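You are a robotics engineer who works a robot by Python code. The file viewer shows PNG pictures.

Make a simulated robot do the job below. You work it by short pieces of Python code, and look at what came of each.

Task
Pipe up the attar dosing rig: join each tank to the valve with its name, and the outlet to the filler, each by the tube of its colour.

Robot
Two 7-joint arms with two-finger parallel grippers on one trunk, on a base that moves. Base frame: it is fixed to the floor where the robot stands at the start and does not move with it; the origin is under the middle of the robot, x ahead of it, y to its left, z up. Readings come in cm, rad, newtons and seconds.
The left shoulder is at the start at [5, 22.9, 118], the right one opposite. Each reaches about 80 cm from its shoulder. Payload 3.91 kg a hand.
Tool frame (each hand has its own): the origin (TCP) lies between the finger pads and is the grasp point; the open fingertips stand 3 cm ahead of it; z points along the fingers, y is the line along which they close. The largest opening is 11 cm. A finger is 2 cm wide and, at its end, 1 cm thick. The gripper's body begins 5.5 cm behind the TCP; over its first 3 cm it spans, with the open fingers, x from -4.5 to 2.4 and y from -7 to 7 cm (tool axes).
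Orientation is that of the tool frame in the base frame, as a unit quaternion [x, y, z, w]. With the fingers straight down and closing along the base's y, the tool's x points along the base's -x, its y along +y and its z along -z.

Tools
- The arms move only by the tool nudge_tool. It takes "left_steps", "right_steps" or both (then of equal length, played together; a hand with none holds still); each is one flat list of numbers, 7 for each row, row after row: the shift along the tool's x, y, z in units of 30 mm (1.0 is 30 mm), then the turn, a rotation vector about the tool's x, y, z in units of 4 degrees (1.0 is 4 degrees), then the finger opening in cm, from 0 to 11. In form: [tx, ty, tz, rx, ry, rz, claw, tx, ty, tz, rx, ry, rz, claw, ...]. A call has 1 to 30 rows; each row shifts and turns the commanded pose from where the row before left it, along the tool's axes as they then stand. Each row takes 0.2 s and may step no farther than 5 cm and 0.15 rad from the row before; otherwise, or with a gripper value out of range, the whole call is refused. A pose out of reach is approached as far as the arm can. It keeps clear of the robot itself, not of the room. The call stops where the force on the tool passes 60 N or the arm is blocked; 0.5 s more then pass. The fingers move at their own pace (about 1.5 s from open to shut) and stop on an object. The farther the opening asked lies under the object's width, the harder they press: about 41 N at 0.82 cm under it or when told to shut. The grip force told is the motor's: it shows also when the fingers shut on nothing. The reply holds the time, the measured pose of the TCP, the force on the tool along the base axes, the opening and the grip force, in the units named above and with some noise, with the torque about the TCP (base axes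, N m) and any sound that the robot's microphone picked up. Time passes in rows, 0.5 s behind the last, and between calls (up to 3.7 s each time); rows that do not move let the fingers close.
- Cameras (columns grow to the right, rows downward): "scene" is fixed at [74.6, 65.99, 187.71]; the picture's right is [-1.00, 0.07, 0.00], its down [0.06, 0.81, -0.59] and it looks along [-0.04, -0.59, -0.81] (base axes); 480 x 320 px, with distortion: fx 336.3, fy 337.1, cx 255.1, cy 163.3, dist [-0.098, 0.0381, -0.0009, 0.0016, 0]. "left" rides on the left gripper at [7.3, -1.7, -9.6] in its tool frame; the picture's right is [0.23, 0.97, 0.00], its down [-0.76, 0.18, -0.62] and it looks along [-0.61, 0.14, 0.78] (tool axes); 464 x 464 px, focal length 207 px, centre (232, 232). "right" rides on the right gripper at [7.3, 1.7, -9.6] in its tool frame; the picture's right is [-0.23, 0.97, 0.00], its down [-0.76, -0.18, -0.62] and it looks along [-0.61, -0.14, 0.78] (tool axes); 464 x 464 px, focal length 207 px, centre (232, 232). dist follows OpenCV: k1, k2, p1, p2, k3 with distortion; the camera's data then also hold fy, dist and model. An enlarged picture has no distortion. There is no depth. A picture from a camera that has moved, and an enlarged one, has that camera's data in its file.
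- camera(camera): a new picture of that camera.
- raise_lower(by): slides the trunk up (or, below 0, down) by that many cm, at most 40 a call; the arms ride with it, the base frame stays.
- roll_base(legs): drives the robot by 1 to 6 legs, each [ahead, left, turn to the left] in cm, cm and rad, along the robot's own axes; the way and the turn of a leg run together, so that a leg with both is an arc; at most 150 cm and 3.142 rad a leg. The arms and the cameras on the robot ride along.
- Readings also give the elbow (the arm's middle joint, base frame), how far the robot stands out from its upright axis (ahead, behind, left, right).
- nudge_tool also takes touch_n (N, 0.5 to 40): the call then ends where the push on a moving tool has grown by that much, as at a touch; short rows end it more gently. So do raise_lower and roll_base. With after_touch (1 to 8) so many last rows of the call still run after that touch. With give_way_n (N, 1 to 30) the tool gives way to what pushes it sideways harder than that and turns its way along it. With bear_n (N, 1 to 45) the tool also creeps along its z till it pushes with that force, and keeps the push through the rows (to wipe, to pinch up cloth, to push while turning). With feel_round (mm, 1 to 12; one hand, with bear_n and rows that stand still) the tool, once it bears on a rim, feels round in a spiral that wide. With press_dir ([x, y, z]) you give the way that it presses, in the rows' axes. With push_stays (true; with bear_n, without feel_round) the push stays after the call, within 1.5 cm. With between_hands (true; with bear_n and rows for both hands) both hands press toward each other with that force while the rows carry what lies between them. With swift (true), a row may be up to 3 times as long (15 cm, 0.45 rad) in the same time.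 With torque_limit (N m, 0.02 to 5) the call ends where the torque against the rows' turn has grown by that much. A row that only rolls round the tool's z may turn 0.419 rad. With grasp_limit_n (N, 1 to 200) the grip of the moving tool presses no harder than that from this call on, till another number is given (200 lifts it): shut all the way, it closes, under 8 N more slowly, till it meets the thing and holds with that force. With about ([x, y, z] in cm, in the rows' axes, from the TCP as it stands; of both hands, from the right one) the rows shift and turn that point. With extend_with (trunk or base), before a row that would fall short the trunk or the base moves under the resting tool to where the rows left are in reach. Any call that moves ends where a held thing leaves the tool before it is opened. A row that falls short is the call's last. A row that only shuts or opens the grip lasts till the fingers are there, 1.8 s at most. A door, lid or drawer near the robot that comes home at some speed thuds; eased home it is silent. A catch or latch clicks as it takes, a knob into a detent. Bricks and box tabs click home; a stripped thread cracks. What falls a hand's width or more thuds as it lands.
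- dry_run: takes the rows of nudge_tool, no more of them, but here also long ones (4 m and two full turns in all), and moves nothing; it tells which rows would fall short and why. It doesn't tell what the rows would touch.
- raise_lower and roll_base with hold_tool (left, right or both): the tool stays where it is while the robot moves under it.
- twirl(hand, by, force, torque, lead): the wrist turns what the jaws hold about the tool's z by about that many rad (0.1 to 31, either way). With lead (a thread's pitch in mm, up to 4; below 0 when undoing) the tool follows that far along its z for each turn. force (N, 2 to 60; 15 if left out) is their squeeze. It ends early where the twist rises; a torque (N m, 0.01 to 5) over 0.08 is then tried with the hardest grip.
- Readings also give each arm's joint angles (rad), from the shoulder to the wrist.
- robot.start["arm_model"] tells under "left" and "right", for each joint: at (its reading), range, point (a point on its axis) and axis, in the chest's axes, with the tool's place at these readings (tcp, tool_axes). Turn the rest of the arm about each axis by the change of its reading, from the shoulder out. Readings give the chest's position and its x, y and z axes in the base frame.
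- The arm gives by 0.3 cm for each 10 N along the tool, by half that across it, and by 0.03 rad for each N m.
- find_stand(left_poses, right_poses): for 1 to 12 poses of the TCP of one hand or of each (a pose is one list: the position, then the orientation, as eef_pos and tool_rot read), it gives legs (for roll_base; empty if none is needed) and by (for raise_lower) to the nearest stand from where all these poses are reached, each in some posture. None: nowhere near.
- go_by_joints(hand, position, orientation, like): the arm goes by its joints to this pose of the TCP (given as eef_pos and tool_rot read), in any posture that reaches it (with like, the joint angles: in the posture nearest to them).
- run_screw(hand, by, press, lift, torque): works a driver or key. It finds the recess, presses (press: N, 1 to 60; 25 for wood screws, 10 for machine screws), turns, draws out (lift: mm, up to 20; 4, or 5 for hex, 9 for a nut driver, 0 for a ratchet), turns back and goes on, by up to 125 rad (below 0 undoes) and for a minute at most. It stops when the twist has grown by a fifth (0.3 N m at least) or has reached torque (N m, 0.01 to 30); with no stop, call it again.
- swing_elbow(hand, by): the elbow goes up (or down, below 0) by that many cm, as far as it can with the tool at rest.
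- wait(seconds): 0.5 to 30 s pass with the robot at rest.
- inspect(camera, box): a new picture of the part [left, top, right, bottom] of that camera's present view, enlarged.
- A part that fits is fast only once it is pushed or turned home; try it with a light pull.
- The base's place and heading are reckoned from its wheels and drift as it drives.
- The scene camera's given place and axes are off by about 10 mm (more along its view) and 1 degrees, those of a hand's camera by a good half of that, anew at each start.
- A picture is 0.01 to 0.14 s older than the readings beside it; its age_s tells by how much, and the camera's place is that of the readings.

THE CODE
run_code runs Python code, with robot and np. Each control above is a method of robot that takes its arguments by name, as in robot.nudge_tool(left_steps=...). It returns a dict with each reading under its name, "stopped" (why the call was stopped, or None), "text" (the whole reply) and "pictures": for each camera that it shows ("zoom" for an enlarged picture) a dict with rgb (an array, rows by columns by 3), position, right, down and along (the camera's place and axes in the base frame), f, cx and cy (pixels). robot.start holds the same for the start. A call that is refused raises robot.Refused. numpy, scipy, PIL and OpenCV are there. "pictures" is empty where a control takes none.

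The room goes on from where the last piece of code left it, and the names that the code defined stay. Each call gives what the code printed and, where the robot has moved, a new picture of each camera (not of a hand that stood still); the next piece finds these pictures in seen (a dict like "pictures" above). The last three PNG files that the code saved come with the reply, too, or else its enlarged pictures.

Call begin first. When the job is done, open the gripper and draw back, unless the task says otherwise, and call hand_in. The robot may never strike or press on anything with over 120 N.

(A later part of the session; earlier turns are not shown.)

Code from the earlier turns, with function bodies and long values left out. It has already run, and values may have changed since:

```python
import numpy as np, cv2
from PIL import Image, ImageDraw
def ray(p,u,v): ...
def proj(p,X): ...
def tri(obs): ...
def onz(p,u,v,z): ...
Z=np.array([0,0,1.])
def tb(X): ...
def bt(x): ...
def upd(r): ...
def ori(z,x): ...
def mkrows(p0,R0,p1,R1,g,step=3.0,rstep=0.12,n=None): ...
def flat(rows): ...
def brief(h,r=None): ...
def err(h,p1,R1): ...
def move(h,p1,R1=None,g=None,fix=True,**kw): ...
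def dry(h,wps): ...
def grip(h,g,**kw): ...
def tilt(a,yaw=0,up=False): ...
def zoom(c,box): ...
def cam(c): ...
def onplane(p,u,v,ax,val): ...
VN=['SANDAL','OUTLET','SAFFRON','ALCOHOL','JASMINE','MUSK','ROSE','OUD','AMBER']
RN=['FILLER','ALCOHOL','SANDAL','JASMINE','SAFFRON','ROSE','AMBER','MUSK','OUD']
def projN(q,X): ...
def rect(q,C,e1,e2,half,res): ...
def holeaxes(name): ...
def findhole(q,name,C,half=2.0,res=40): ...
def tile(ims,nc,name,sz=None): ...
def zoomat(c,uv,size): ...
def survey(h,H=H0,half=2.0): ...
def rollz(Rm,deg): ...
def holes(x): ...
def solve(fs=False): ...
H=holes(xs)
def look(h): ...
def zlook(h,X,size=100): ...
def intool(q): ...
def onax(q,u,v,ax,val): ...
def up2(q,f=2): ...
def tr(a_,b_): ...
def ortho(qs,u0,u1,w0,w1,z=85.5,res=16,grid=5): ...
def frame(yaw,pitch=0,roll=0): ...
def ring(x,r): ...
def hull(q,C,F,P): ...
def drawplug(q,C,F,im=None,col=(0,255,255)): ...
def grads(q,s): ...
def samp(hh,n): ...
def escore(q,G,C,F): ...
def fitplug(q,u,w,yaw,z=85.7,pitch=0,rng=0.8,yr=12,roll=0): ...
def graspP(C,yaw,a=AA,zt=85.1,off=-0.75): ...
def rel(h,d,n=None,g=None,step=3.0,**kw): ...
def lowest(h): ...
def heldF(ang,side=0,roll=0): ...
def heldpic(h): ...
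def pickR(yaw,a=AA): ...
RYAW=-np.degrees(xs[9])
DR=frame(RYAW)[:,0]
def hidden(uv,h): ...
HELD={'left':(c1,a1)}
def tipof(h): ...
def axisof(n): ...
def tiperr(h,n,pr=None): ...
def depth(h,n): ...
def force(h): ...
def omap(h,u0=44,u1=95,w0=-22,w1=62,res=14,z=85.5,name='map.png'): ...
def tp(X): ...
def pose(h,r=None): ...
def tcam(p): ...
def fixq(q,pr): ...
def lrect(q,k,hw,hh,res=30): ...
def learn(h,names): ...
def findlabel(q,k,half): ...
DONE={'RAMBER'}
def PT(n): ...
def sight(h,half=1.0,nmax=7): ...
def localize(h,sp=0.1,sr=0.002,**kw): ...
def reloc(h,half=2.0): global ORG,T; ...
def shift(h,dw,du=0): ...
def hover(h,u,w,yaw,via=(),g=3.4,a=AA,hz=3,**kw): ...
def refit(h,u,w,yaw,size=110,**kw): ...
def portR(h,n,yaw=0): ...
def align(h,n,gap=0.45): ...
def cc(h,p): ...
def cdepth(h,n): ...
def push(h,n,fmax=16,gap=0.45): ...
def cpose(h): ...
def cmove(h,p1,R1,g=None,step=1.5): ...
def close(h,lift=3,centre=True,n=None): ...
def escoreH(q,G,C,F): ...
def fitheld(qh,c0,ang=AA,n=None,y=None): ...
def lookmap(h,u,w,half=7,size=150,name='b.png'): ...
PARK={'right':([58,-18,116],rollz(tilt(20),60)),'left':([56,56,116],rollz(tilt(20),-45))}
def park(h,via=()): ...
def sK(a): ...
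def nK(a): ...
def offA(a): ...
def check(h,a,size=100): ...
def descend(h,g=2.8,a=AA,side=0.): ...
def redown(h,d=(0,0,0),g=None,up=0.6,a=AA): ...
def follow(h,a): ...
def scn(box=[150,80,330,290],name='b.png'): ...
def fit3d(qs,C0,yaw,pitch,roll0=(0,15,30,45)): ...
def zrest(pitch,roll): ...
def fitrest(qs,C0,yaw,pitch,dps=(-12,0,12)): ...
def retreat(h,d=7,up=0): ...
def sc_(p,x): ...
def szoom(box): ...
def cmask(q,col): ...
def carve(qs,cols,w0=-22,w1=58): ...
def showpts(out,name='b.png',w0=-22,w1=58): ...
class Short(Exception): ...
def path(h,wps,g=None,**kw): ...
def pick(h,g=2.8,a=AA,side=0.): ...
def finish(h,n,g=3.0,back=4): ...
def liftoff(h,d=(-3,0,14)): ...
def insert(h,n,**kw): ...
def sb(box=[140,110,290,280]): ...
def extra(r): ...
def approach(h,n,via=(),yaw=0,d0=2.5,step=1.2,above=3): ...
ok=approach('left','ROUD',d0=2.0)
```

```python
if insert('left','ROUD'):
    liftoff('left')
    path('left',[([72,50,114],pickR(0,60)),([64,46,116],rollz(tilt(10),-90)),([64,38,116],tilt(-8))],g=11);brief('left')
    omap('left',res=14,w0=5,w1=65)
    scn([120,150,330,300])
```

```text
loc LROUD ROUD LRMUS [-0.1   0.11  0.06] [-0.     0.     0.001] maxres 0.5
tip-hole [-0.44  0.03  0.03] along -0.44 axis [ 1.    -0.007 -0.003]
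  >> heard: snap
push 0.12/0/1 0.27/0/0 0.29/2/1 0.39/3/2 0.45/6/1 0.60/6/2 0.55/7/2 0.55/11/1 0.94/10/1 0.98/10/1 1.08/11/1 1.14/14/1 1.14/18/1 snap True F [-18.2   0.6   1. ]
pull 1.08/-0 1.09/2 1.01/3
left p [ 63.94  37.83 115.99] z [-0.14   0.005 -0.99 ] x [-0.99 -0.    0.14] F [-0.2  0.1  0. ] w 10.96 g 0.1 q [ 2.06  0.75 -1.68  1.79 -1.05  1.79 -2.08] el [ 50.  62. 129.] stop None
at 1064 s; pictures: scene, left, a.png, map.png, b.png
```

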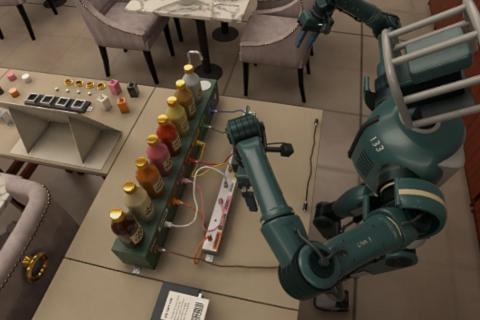

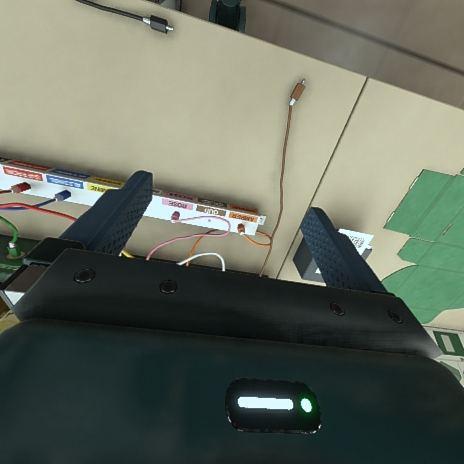

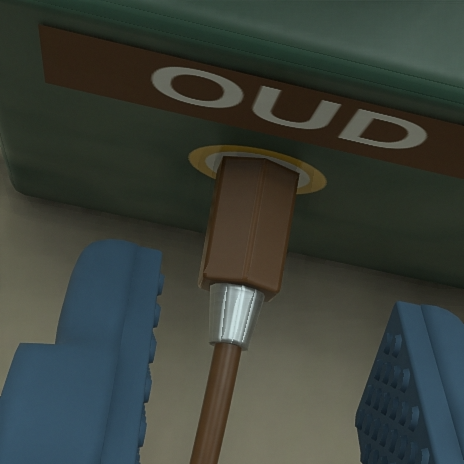

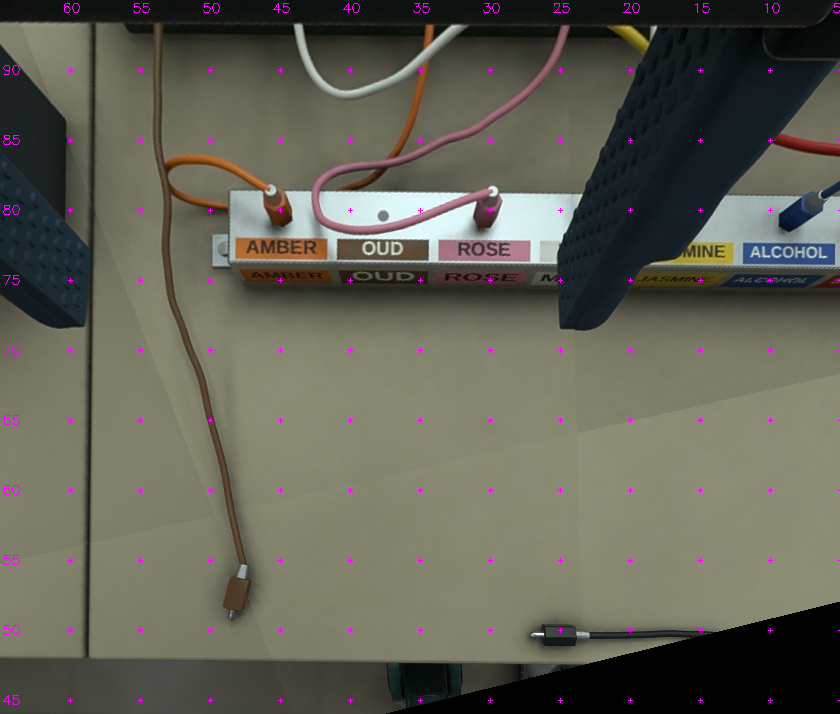

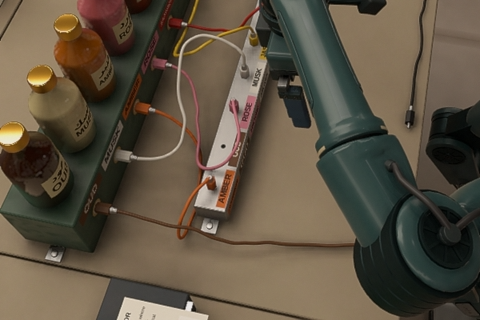

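```python
q=hover('left',52.6,48.1,167,a=54,via=[([58,46,106],tilt(-15,-10))])
if pick('left',2.8,a=54):
    path('left',[([57,47,98],tilt(-10,-10)),([63,44,106],tilt(30,-5)),([68,37.7,106],tilt(54)),([69,37.7,95],tilt(54))],step=1.2,rstep=0.08,touch_n=5);brief('left')
    scn([120,150,330,300])
```

```text
left p [55.45 47.45 92.99] z [-0.574  0.126 -0.809] x [-0.788  0.185  0.587] F [ 0.4 -0.7 -0.8] w 3.36 g 0.0 q [ 1.65  0.94 -2.    1.9  -1.24  1.7  -2.47] el [ 49.  67. 119.] stop None
plug [52.72 47.92 85.7 ] yaw 166.5 roll 3 score 3.06
plug [52.75 47.94 85.7 ] yaw 166.0 roll 3 score 3.10
  >> stopped in row 16 (left hand): the force on the tool changed
lowest [53.58 47.68 84.95] F [ 0.1 -0.9  1.2]
plug [52.75 47.86 85.7 ] yaw 166.2 roll 3 score 3.11
in tool [ 0.13 -0.02  2.94] [0.81  0.005 0.586] ds 0.01
left p [54.48 47.5  91.14] z [-0.566  0.14  -0.812] x [-0.79   0.189  0.583] F [ 0.5 -0.7  0.1] w 1.45 g 40.3 q [ 1.6   0.95 -1.99  1.92 -1.29  1.67 -2.45] el [ 48.  67. 118.] stop None
held [0.07 0.05 3.06] s 1.85 n 2.44 ang 54.1 score 3.23
left p [69.01 37.49 94.97] z [ 0.801  0.008 -0.599] x [-0.599  0.002 -0.801] F [-0.7 -1.5 -0.6] w 1.24 g 41.1 q [ 2.    0.57 -2.55  2.32 -2.85  1.2  -0.87] el [ 54.  59. 128.] stop None
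at 1090 s; pictures: scene, left, a.png, c.png, b.png
```

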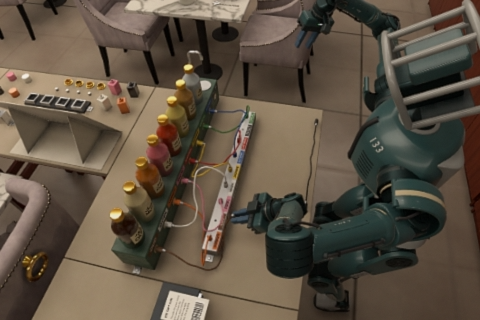

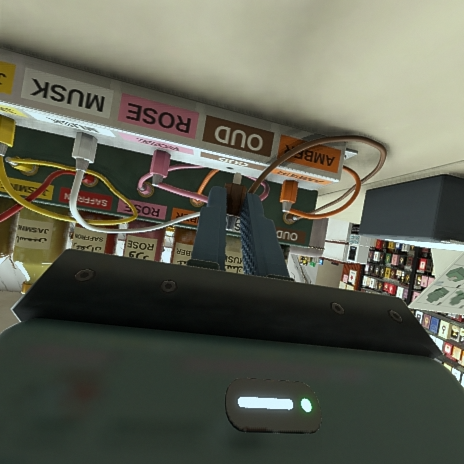

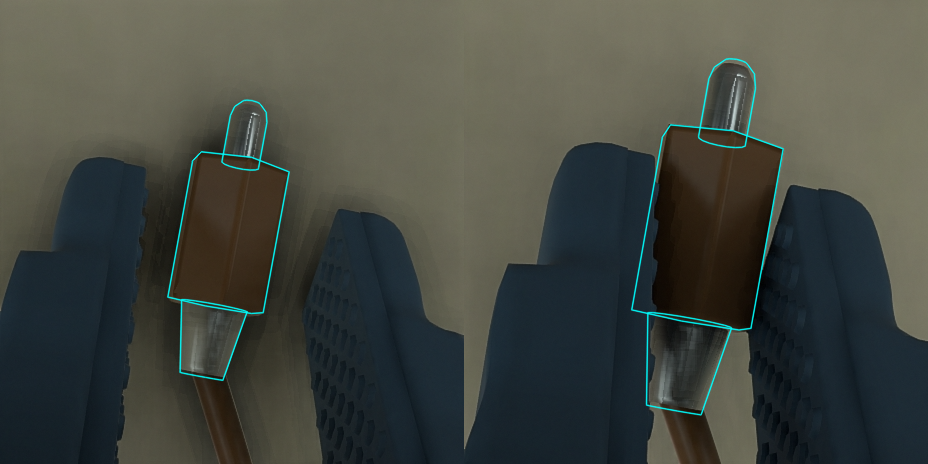

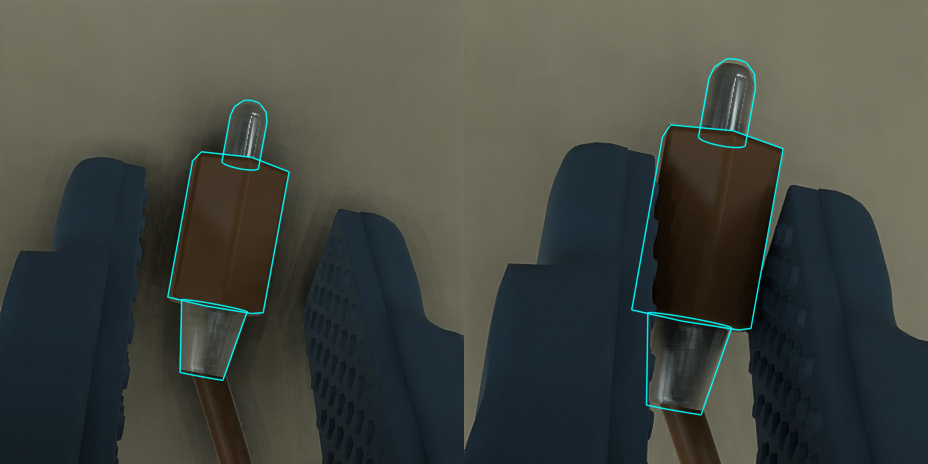

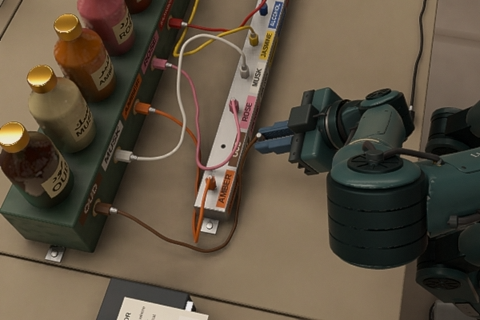

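```python
r=upd(robot.swing_elbow(hand='left',by=-8));extra(r);brief('left')
c,an,im=fitheld(heldpic('left'),*HELD['left']);Image.fromarray(im).save('c.png')
Rm=portR('left','VOUD');t=Rm@tipof('left')
ok=approach('left','VOUD',via=[(H['VOUD']+[-6,0,1.0]-t,Rm)],above=0,d0=1.0,step=0.5);scn([150,170,270,280])
```

```text
>> left hand out of reach, approached as far as the arm can: row 1
left p [69.01 37.46 94.98] z [ 0.801  0.009 -0.599] x [-0.599  0.    -0.801] F [ 0.3 -0.3 -0.6] w 1.24 g 40.7 q [ 2.    0.57 -2.55  2.32 -2.85  1.2  -0.87] el [ 54.  59. 128.] stop None
held [0.08 0.03 3.07] s 1.86 n 2.44 ang 54.1 score 4.02
left hand would fall short: row 1, 2, 3 (row 1: joint 3, 5 at its end (1 is at the shoulder); short by 1.0 cm and 0.035 rad; another posture of the arm reaches the last pose; with extend_with the robot looks for a place from which the rows are in reach)
at 1091 s; pictures: scene, c.png, b.png
```

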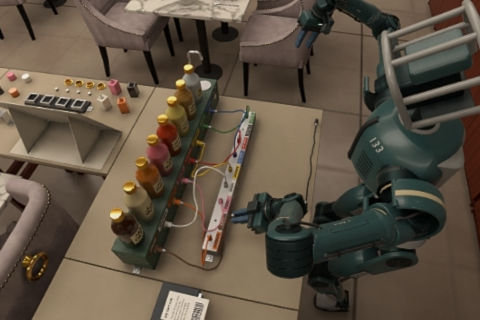

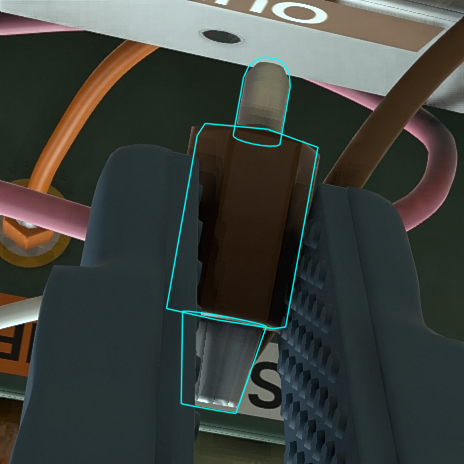

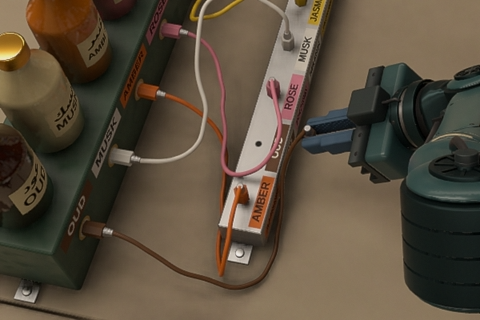

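```python
p0,R0=pose('left');tip0=p0+R0@tipof('left')
for yw in (-25,-15,15):
    Rm=portR('left','VOUD',yw);t=Rm@tipof('left')
    print(yw,dry('left',[(tip0+[0,0,1]-t,Rm),(H['VOUD']+[-6,0,1.0]-t,Rm),(H['VOUD']+[0,0,1.0]-t,Rm),(H['VOUD']+[0,0,-1.8]-t,Rm)]))
```

```text
-25 left hand would fall short: row 1, 2, 3, 4, 5 (row 1: joint 3, 5 at its end (1 is at the shoulder); short by 0.8 cm and 0.227 rad; another posture of the arm reaches the last pose; with extend_with the robot looks for a place from which the rows are in reach)
-15 left hand would fall short: row 1, 2, 3, 4 (row 1: joint 3, 5 at its end (1 is at the shoulder); short by 1.2 cm and 0.279 rad; another posture of the arm reaches the last pose; with extend_with the robot looks for a place from which the rows are in reach)
15 every row is in reach
at 1091 s; pictures: scene
```

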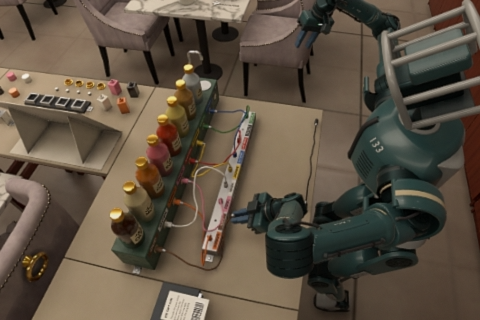

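```python
Rm=portR('left','VOUD',18);t=Rm@tipof('left')
ok=approach('left','VOUD',via=[(tip0+[0,0,1]-t,Rm),(H['VOUD']+[-5,0,1.0]-t,Rm)],yaw=18,above=0,d0=1.0,step=0.5);scn([150,170,270,280])
```

```text
left p [75.35 36.9  93.98] z [ 0.78   0.24  -0.578] x [-0.55  -0.178 -0.816] F [-1.4 -0.8 -1.3] w 1.24 g 41.2 q [ 1.79  0.49 -2.3   2.03 -2.62  1.36 -0.92] el [ 56.  56. 124.] stop None
held [0.07 0.03 3.06] s 1.86 n 2.44 ang 54.1 score 4.23
loc LVOUD VOUD LRROS [-0.13  0.25  0.1 ] [ 0. -0. -0.] maxres 0.4
tip-hole [0.13 0.21 1.  ] along -1.00 axis [ 0.013 -0.003 -1.   ]
at 1095 s; pictures: scene, left, a.png, b.png
```

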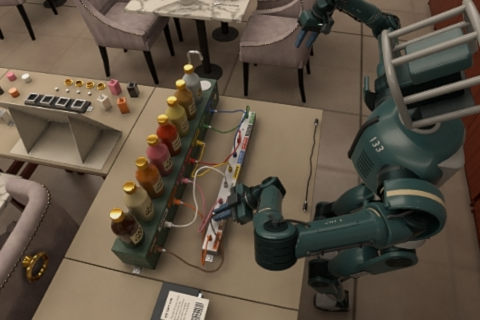

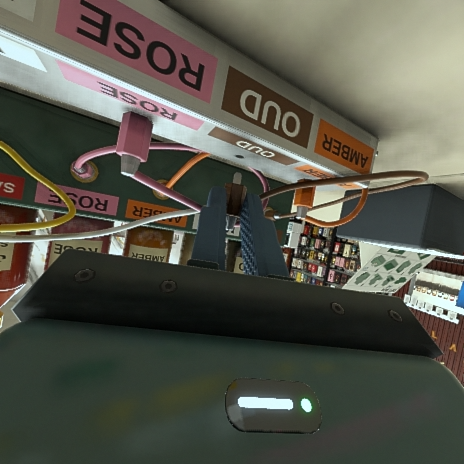

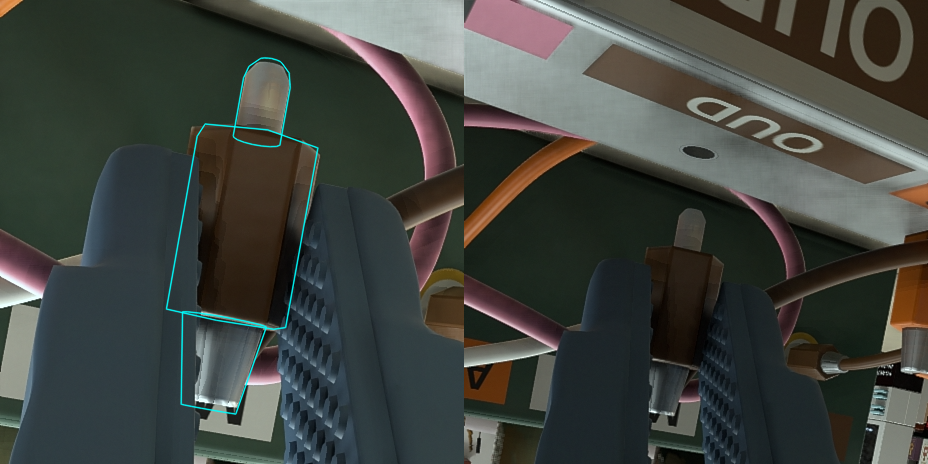

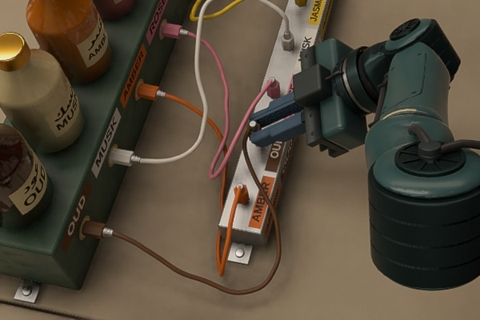

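```python
if insert('left','VOUD'):
    r=rel('left',[-4,-1,2],step=0.5,touch_n=3);brief('left')
    scn([150,170,270,280])
```

```text
loc LVROS LVOUD VOUD LRROS [-0.13  0.1  -0.09] [0. 0. 0.] maxres 0.4
tip-hole [-0.08  0.04  0.51] along -0.51 axis [ 0.013 -0.005 -1.   ]
  >> heard: snap
push 0.19/0/0 0.23/2/0 0.32/3/2 0.53/5/1 0.45/6/2 0.69/7/1 0.65/9/2 0.72/11/1 1.03/8/1 1.09/11/2 1.10/12/4 1.16/15/4 1.13/18/5 snap True F [-4.1  2.6 18. ]
pull 1.14/-2 1.14/-1 1.20/1 1.26/5
left p [68.1  34.7  97.29] z [ 0.777  0.241 -0.582] x [-0.553 -0.181 -0.813] F [0.2 1.1 0.2] w 2.98 g 0.1 q [ 1.84  0.46 -2.24  2.28 -2.54  1.59 -0.81] el [ 57.  55. 125.] stop None
at 1112 s; pictures: scene, left, a.png, b.png
```

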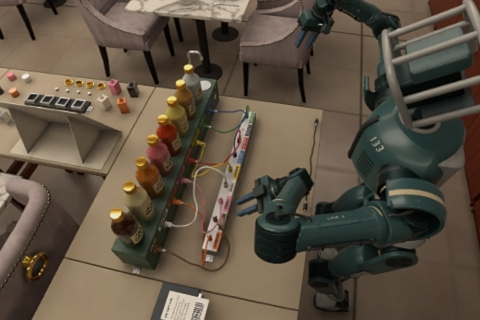

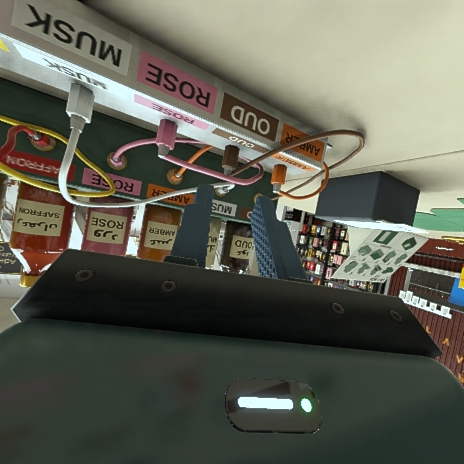

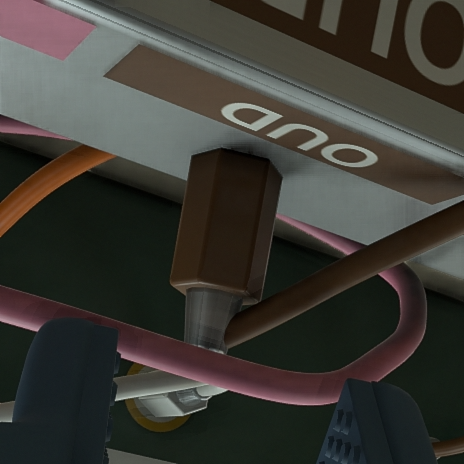

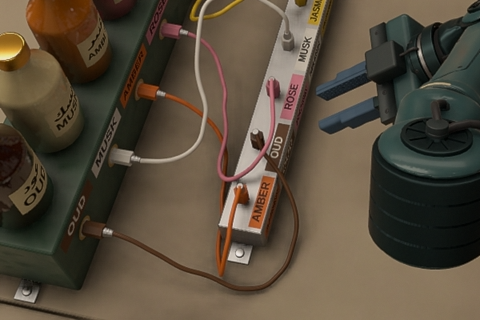

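```python
path('left',[([66,38,108],tilt(30,10))],touch_n=3);park('left')
q=hover('right',49.6,25,90,a=53,via=[([58,0,116],rollz(tilt(10),90)),([53,18,106],pickR(90,65))])
```

```text
right p [49.68 22.03 92.79] z [-0.002  0.601 -0.799] x [-0.002  0.799  0.601] F [ 0.2 -0.4 -0.2] w 3.44 g 0.1 q [ 1.48  0.55 -1.91  2.37 -2.17  0.76  0.44] el [ 56. -18. 115.] stop None
plug [49.71 25.03 85.7 ] yaw 89.3 roll -3 score 3.87
at 1125 s; pictures: scene, right, left, a.png
```

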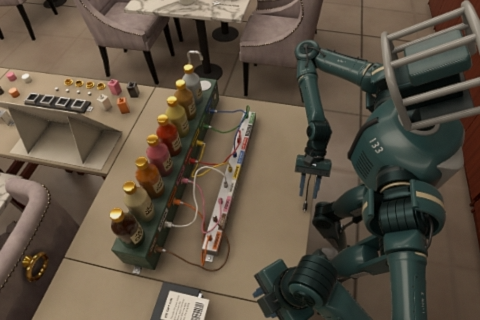

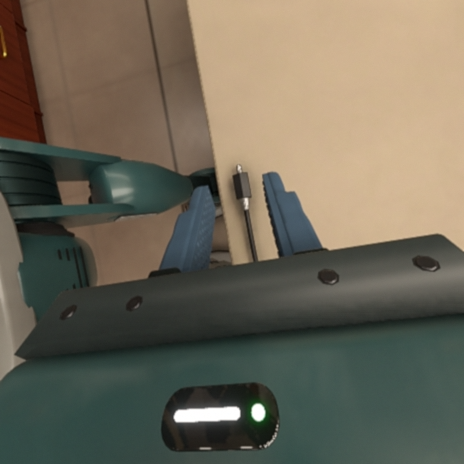

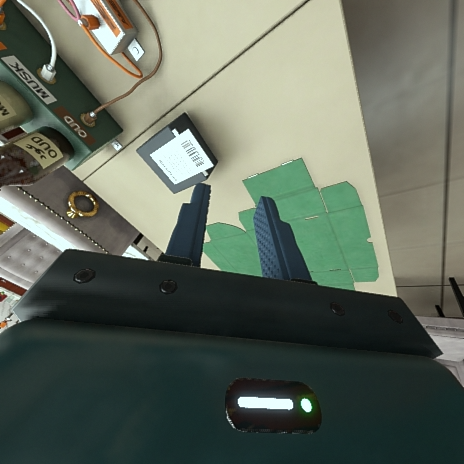

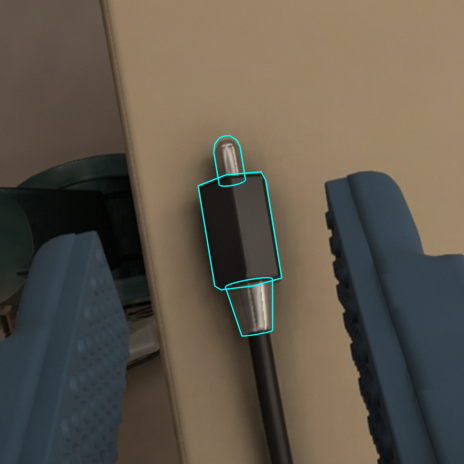

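```python
if pick('right',2.6,a=53):
    path('right',[([60,27,95],pickR(80,53)),([68,22,101],pickR(65,53)),([73,8,114],pickR(35,53)),([76,-12,115],pickR(0,53)),([83,-18,106],pickR(0,53))],step=1.2,rstep=0.08,touch_n=6);brief('right')
    ok=approach('right','RFILLER',d0=2.0);scn([170,60,330,200])
```

```text
plug [49.67 25.18 85.7 ] yaw 89.6 roll -2 score 3.88
  >> stopped in row 18 (right hand): the force on the tool change
lowest [49.81 24.34 84.92] F [ 0.2 -0.1  1.2]
plug [49.75 25.14 85.7 ] yaw 89.5 roll 0 score 3.48
in tool [ 0.1  -0.06  2.91] [ 0.801 -0.     0.599] ds -0.02
right p [49.7  23.39 90.9 ] z [ 0.004  0.599 -0.801] x [0.006 0.801 0.599] F [-0.7  0.  -0.3] w 1.46 g 41.1 q [ 1.41  0.5  -1.91  2.32 -2.24  0.77  0.46] el [ 57. -16. 113.] stop None
held [-0.06  0.03  2.97] s 1.73 n 2.42 ang 53.2 score 4.09
right p [ 83.05 -18.18 106.27] z [ 0.604  0.007 -0.797] x [0.797 0.004 0.604] F [ 1. -0. -1.] w 1.46 g 40.9 q [ 1.83  1.13 -1.79  1.62 -1.79  1.    0.57] el [ 44. -30. 121.] stop None
right p [ 86.06 -15.88  93.41] z [ 0.598 -0.008 -0.801] x [ 0.801 -0.005  0.598] F [-0.3 -0.8 -0.8] w 1.46 g 41.5 q [ 1.53  0.97 -1.83  1.46 -2.    0.75  0.75] el [ 49. -27. 117.] stop None
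held [-0.06  0.02  2.97] s 1.73 n 2.42 ang 53.2 score 3.82
loc LRFIL RFILL LRALC [-0.06  0.19 -0.16] [-0.001  0.     0.001] maxres 0.5
tip-hole [-2.2   0.11 -0.18] along -2.20 axis [ 1.    -0.008 -0.001]
at 1170 s; pictures: scene, right, c.png, a.png, b.png
```

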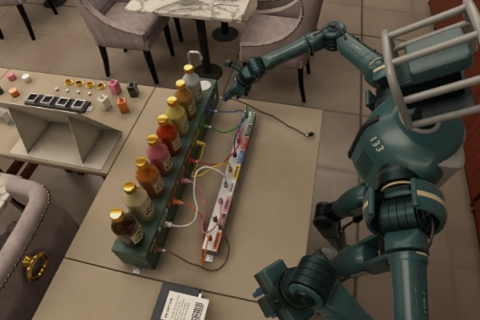

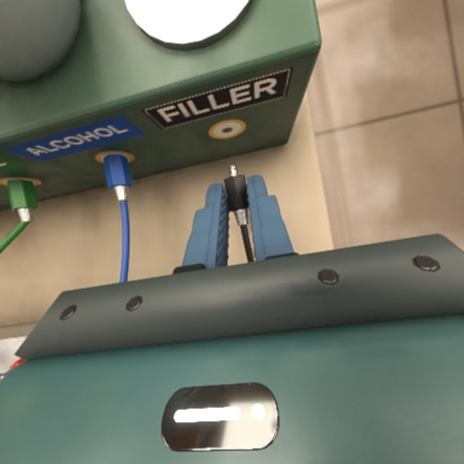

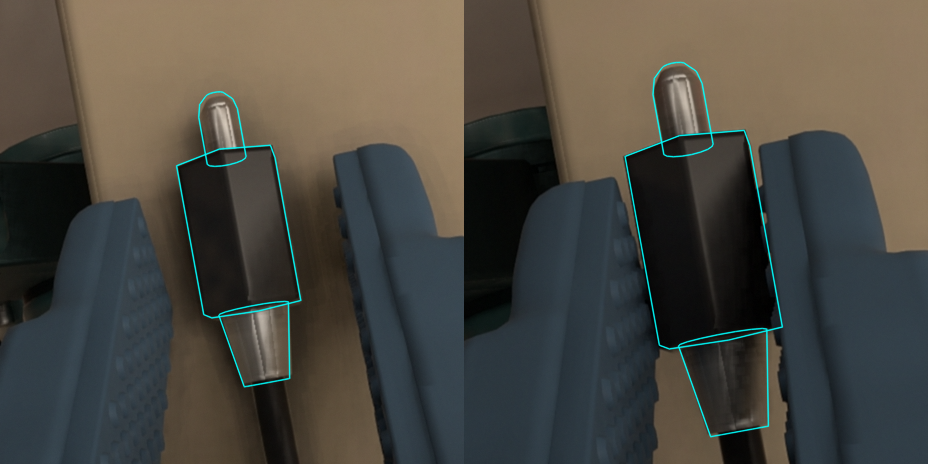

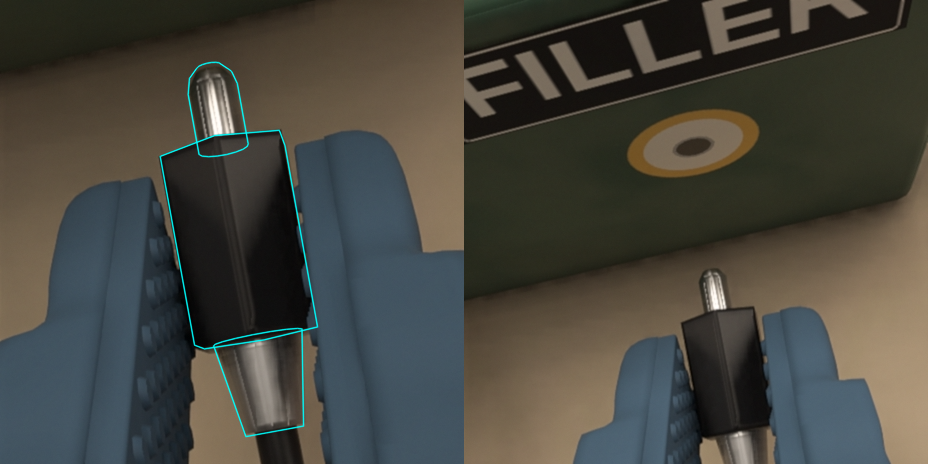

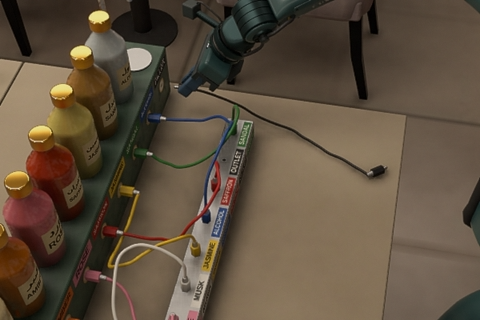

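```python
if insert('right','RFILLER'):
    liftoff('right',(-3,-2,14))
    path('right',[([72,-16,114],pickR(0,60)),([64,-10,116],rollz(tilt(10),90)),([65,-4,116],tilt(-8))],g=11);brief('right')
    omap('right',res=16,w0=-26,w1=24)
    scn([170,60,330,200])
```

```text
loc LRFIL RFILL LRALC [-0.02  0.15 -0.04] [ 0.  0. -0.] maxres 0.3
tip-hole [-0.41 -0.03 -0.  ] along -0.41 axis [ 1.    -0.006 -0.002]
  >> heard: snap
push 0.07/1/0 0.32/2/0 0.24/1/1 0.27/5/2 0.46/3/3 0.56/6/3 0.73/8/3 0.78/10/3 0.75/13/4 0.98/10/2 1.16/11/2 1.23/15/3 1.06/16/3 1.06/21/1 snap True F [-20.6   1.6  -0.3]
pull 1.28/-3 1.28/-1 1.07/2 1.14/3 1.03/7
right p [ 64.89  -4.03 115.72] z [-0.131 -0.002 -0.991] x [-0.991 -0.008  0.131] F [ 0.2  0.1 -0.6] w 11.0 g 0.1 q [ 2.    0.9  -1.62  1.79 -1.13  1.88 -2.2 ] el [ 48. -26. 127.] stop None
at 1202 s; pictures: scene, right, a.png, map.png, b.png
```

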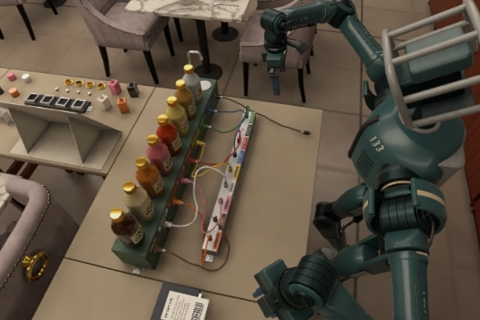

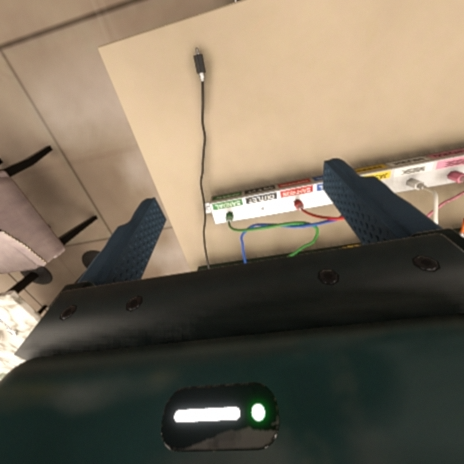

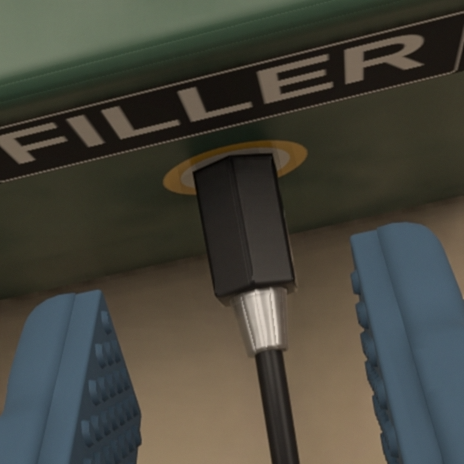

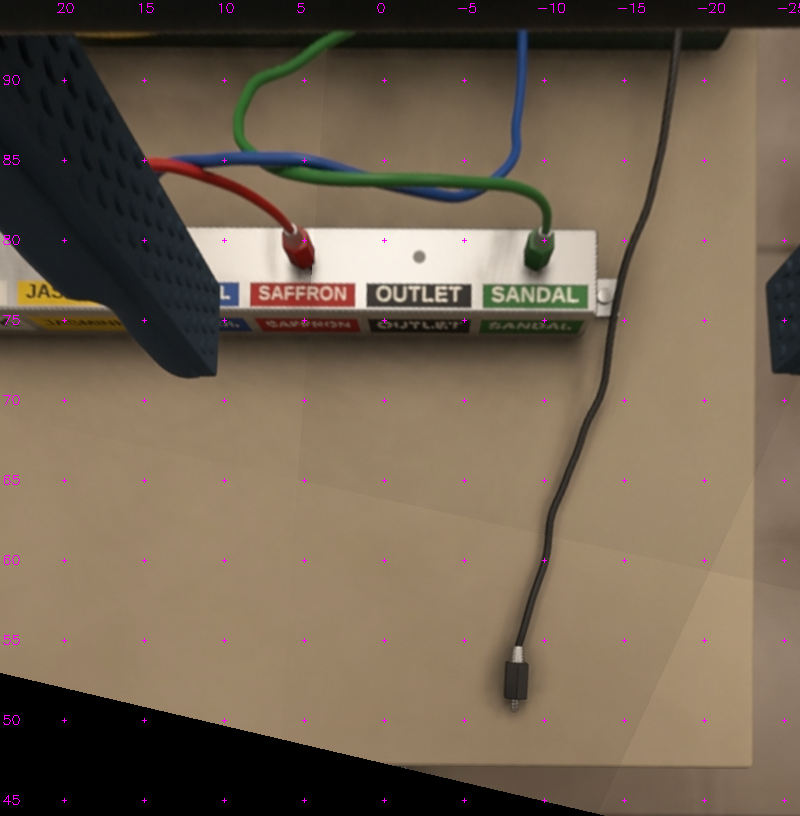

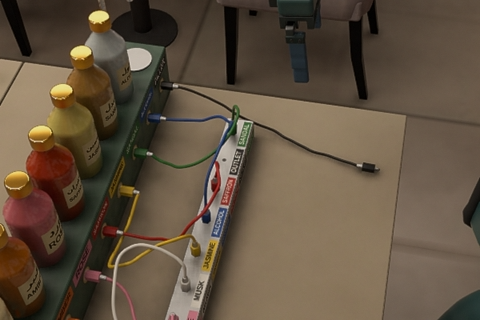

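```python
q=hover('right',52.5,-8.2,178,a=53,via=[([58,-8,106],tilt(-15,0))])
if pick('right',2.8,a=53):
    Rm=portR('right','VOUTLET',-15);t=Rm@tipof('right')
    path('right',[([57,-8,98],tilt(-10,0)),([64,-6,104],tilt(30,-10)),(H['VOUTLET']+[-6,0,8]-t,Rm),(H['VOUTLET']+[-5,0,2]-t,Rm)],step=1.2,rstep=0.08,touch_n=5);brief('right')
    ok=approach('right','VOUTLET',yaw=-15,above=0,d0=2.0,step=0.5)
    scn([170,60,330,200])
```

```text
right p [55.21 -8.55 92.86] z [-0.602  0.015 -0.799] x [-0.798  0.028  0.602] F [-0.   0.1 -0.9] w 3.36 g 0.1 q [ 1.56  1.05 -1.89  1.88 -1.19  1.69 -2.3 ] el [ 46. -29. 117.] stop None
plug [52.89 -8.11 85.7 ] yaw 177.0 roll -3 score 3.98
plug [52.8  -7.99 85.7 ] yaw 177.1 roll -1 score 4.01
  >> stopped in row 17 (right hand): the force on the tool change
lowest [53.56 -8.22 85.04] F [-0.4 -0.7  1. ]
plug [52.63 -8.05 85.7 ] yaw 176.8 roll -0 score 3.55
in tool [0.15 0.11 3.09] [ 0.799 -0.001  0.602] ds 0.12
right p [54.78 -8.34 90.88] z [-0.602  0.032 -0.798] x [-0.796  0.046  0.603] F [-0.1  0.6 -1.5] w 1.45 g 41.3 q [ 1.5   1.05 -1.88  1.88 -1.22  1.65 -2.28] el [ 46. -29. 116.] stop None
held [0.01 0.03 3.04] s 1.84 n 2.42 ang 53.0 score 3.98
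right p [69.73 -1.2  95.18] z [ 0.773 -0.2   -0.602] x [-0.581  0.156 -0.799] F [-0.2 -0.5  0.1] w 1.45 g 40.6 q [ 1.5   0.87 -1.95  2.29 -2.81  1.53 -1.24] el [ 51. -26. 116.] stop None
right p [75.06 -1.52 95.  ] z [ 0.769 -0.215 -0.602] x [-0.582  0.154 -0.798] F [ 1.3 -0.6 -1.1] w 1.45 g 41.5 q [ 1.52  0.82 -1.91  2.11 -2.75  1.41 -1.31] el [ 52. -25. 116.] stop None
held [0.01 0.03 3.04] s 1.84 n 2.42 ang 53.0 score 5.68
loc LVOUT VOUTL LVSAN LRSAN LRJAS [-0.06  0.05 -0.09] [-0.  0.  0.] maxres 0.4
tip-hole [ 0.04 -0.06  2.11] along -2.11 axis [-0.002 -0.006 -1.   ]
at 1227 s; pictures: scene, right, c.png, a.png, b.png
```

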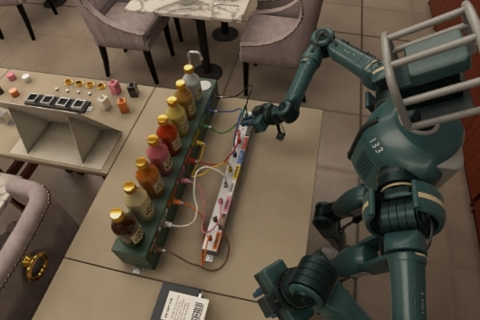

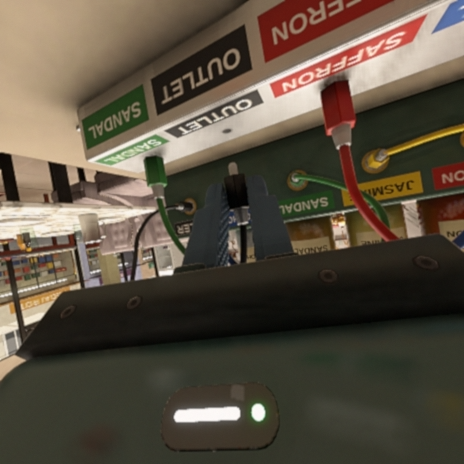

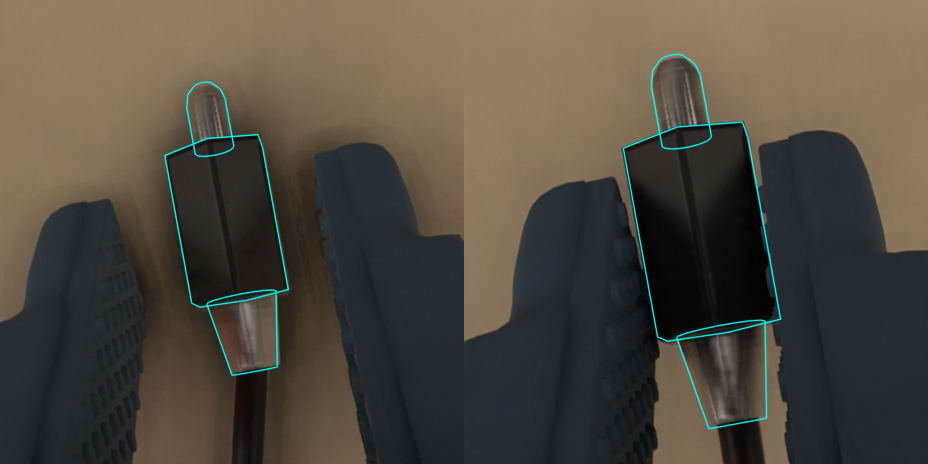

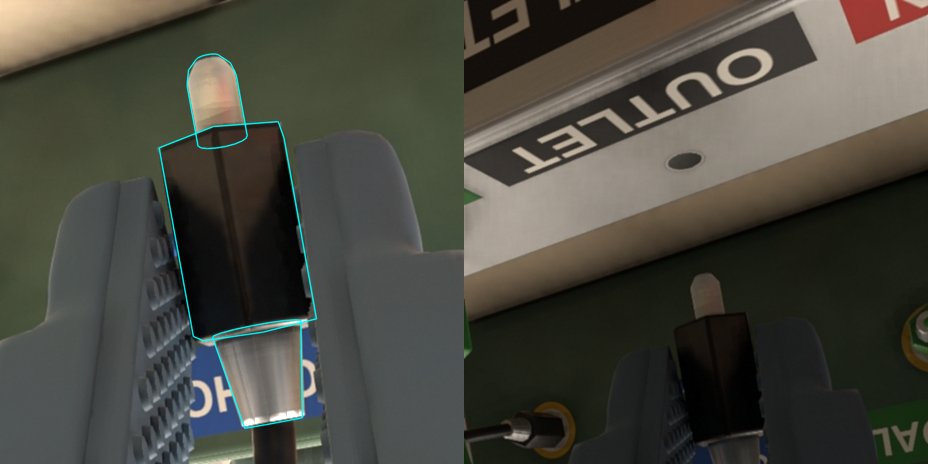

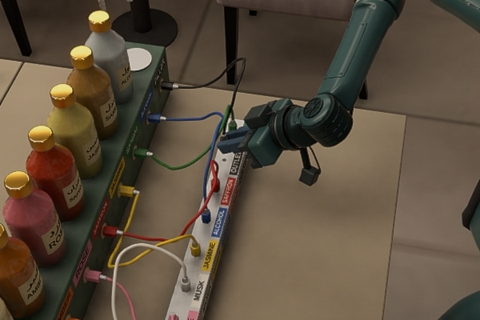

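```python
if insert('right','VOUTLET'):
    r=rel('right',[-4,1,2],step=0.5,touch_n=3);brief('right')
    scn([170,60,330,200])
print(sorted(set(H)-DONE))
```

```text
loc LVOUT VOUTL LVSAN LRSAN LRJAS [-0.03  0.06  0.  ] [-0.  0.  0.] maxres 0.3
tip-hole [-0.01 -0.1   0.51] along -0.51 axis [ 0.    -0.005 -1.   ]
  >> heard: snap
push 0.12/-0/1 0.23/0/0 0.20/3/1 0.31/4/1 0.28/6/2 0.46/4/4 0.66/7/4 0.67/10/4 0.74/12/3 0.92/10/2 1.04/10/3 1.05/11/2 1.11/16/2 1.14/17/4 snap True F [-0.5 -3.8 16.9]
pull 1.10/-4 1.10/-3 1.10/-1 1.14/0 0.98/3
right p [67.84  0.67 97.4 ] z [ 0.771 -0.211 -0.601] x [-0.581  0.152 -0.799] F [ 0.1 -1.3  0.3] w 3.03 g 0.1 q [ 1.5   0.82 -1.91  2.36 -2.76  1.65 -1.22] el [ 52. -24. 116.] stop None
[]
at 1245 s; pictures: scene, right, a.png, b.png
```

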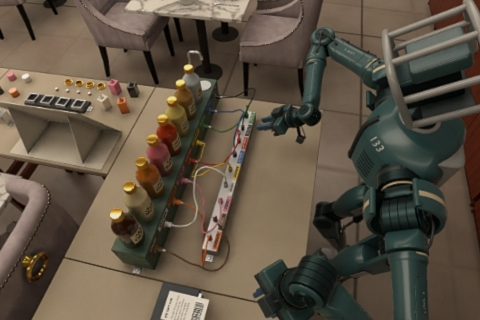

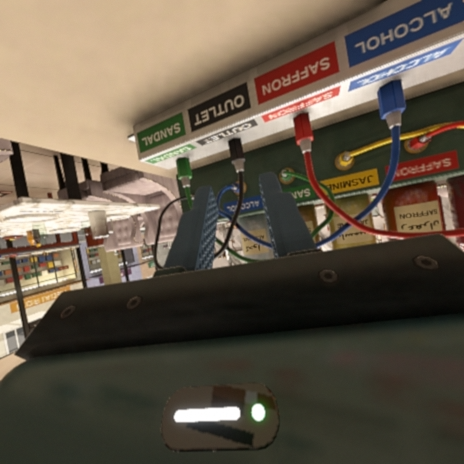

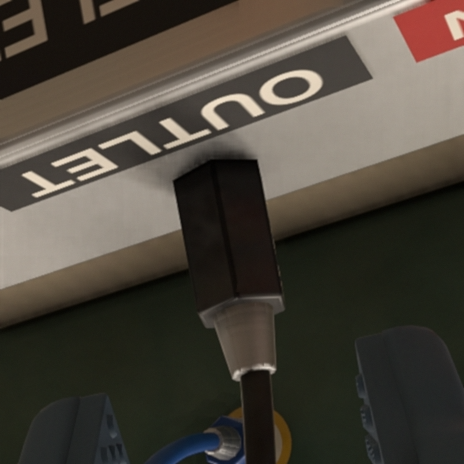

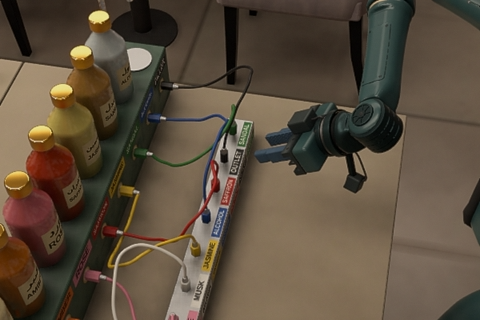

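```python
def crop(h,n,pr,half=3.0):
    D=axisof(n);C=H[n]-1.1*D;q=fixq(zlook(h,C,78),pr)
    F=frame(RYAW) if n[0]=='R' else frame(0,-90)
    v=q['position']-C
    if n[0]=='V': e2=-Z;e1=np.cross(v,Z);e1/=np.linalg.norm(e1)
    else: e2=-DR;e1=np.cross(v,DR);e1/=np.linalg.norm(e1)
    im,g=rect(q,C,e1,e2,half,36);im=np.ascontiguousarray(im)
    y=int((half+(1.1 if n[0]=='V' else -1.1))*36);cv2.line(im,(0,y),(40,y),(255,0,255),1);cv2.line(im,(176,y),(216,y),(255,0,255),1)
    cv2.putText(im,n,(2,14),0,.5,(0,255,255),1);return im
ims={}
path('right',[([65,-3,98],tilt(52,-12))],g=11)
pr=localize('right')
for n in ('VSANDAL','VOUTLET','VSAFFRON'): ims[n]=crop('right',n,pr)
path('right',[([64,-8,108],tilt(30,-10))]);PARK['right']=([58,-22,118],rollz(tilt(20),60));park('right')
path('left',[([66,46,110],tilt(35,0)),([66,38,99],tilt(48,10))],g=11);pr=localize('left')
for n in ('VROSE','VOUD','VAMBER'): ims[n]=crop('left',n,pr)
path('left',[([66,18,99],tilt(48,0))]);pr=localize('left')
for n in ('VALCOHOL','VJASMINE','VMUSK'): ims[n]=crop('left',n,pr)
tile([ims['V'+n] for n in VN],5,'a.png')
```

```text
loc LVOUT LVSAN LRSAN LRFIL LRSAF [-0.01  0.02  0.06] [-0.    -0.     0.001] maxres 0.3
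loc LVROS LVOUD LVAMB LRMUS LROUD [-0.08  0.05 -0.02] [-0.     0.     0.001] maxres 0.4
loc LVJAS LVALC LVMUS LVSAF LVOUT LVOUD LRSAF [-0.26  0.08 -0.06] [-0.001  0.001  0.001] maxres 0.4
at 1255 s; pictures: scene, right, left, a.png
```

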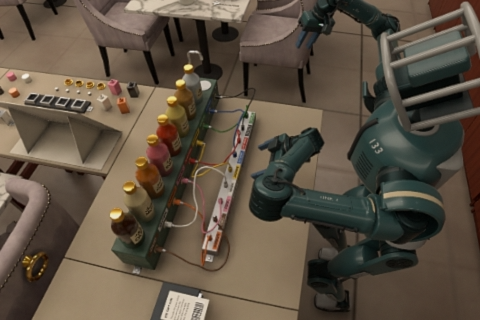

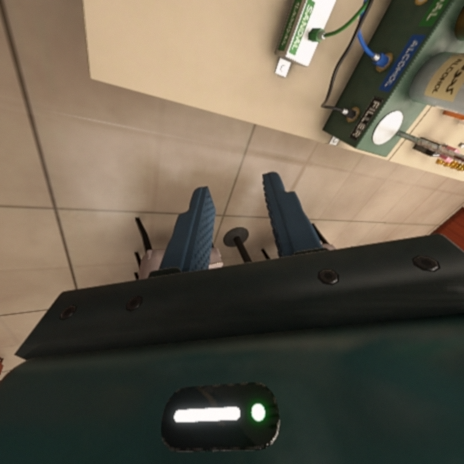

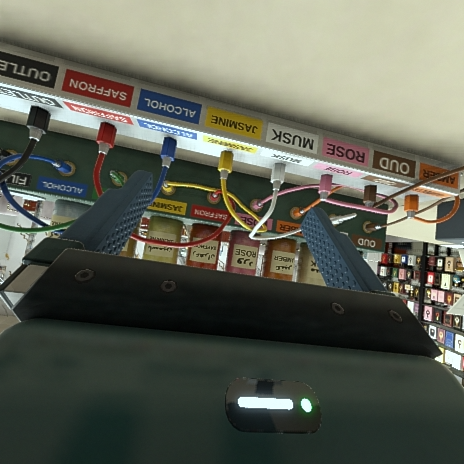

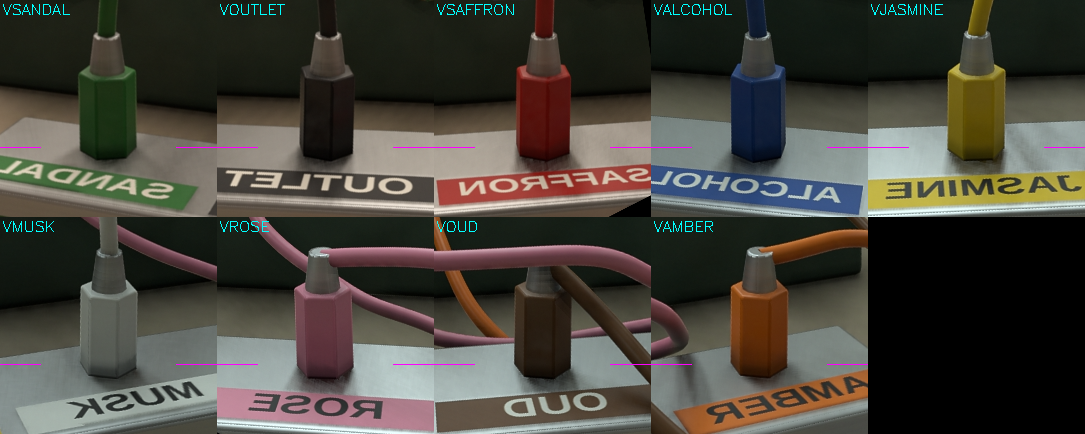

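```python
path('left',[([66,26,112],tilt(25,0)),([70,38,116],rollz(tilt(20),-90)),([80,43,113],pickR(0,40))]);pr=localize('left')
for n in ('RAMBER','RMUSK','ROUD'): ims[n]=crop('left',n,pr)
path('left',[([80,22,113],pickR(0,40))]);pr=localize('left')
for n in ('RJASMINE','RSAFFRON','RROSE'): ims[n]=crop('left',n,pr)
path('left',[([70,40,116],pickR(0,50)),([62,52,118],rollz(tilt(20),-90))]);park('left')
path('right',[([68,-12,116],rollz(tilt(20),100)),([80,-7,113],pickR(0,40))],g=11);pr=localize('right')
for n in ('RFILLER','RALCOHOL','RSANDAL'): ims[n]=crop('right',n,pr)
tile([ims['R'+n] for n in RN],5,'a.png')
```

```text
loc LRMUS LROUD LRROS LRSAF LRJAS LRSAN [-0.15  0.1   0.02] [-0.     0.001 -0.   ] maxres 0.7
loc LRROS LRSAF LRJAS LRMUS LRSAN LROUD LRALC [-0.11  0.07  0.08] [0.    0.    0.001] maxres 0.5
loc LRALC LRFIL LRSAN LRJAS LRSAF LRROS [-0.13  0.13 -0.05] [0.001 0.001 0.001] maxres 0.3
at 1276 s; pictures: scene, right, left, a.png
```

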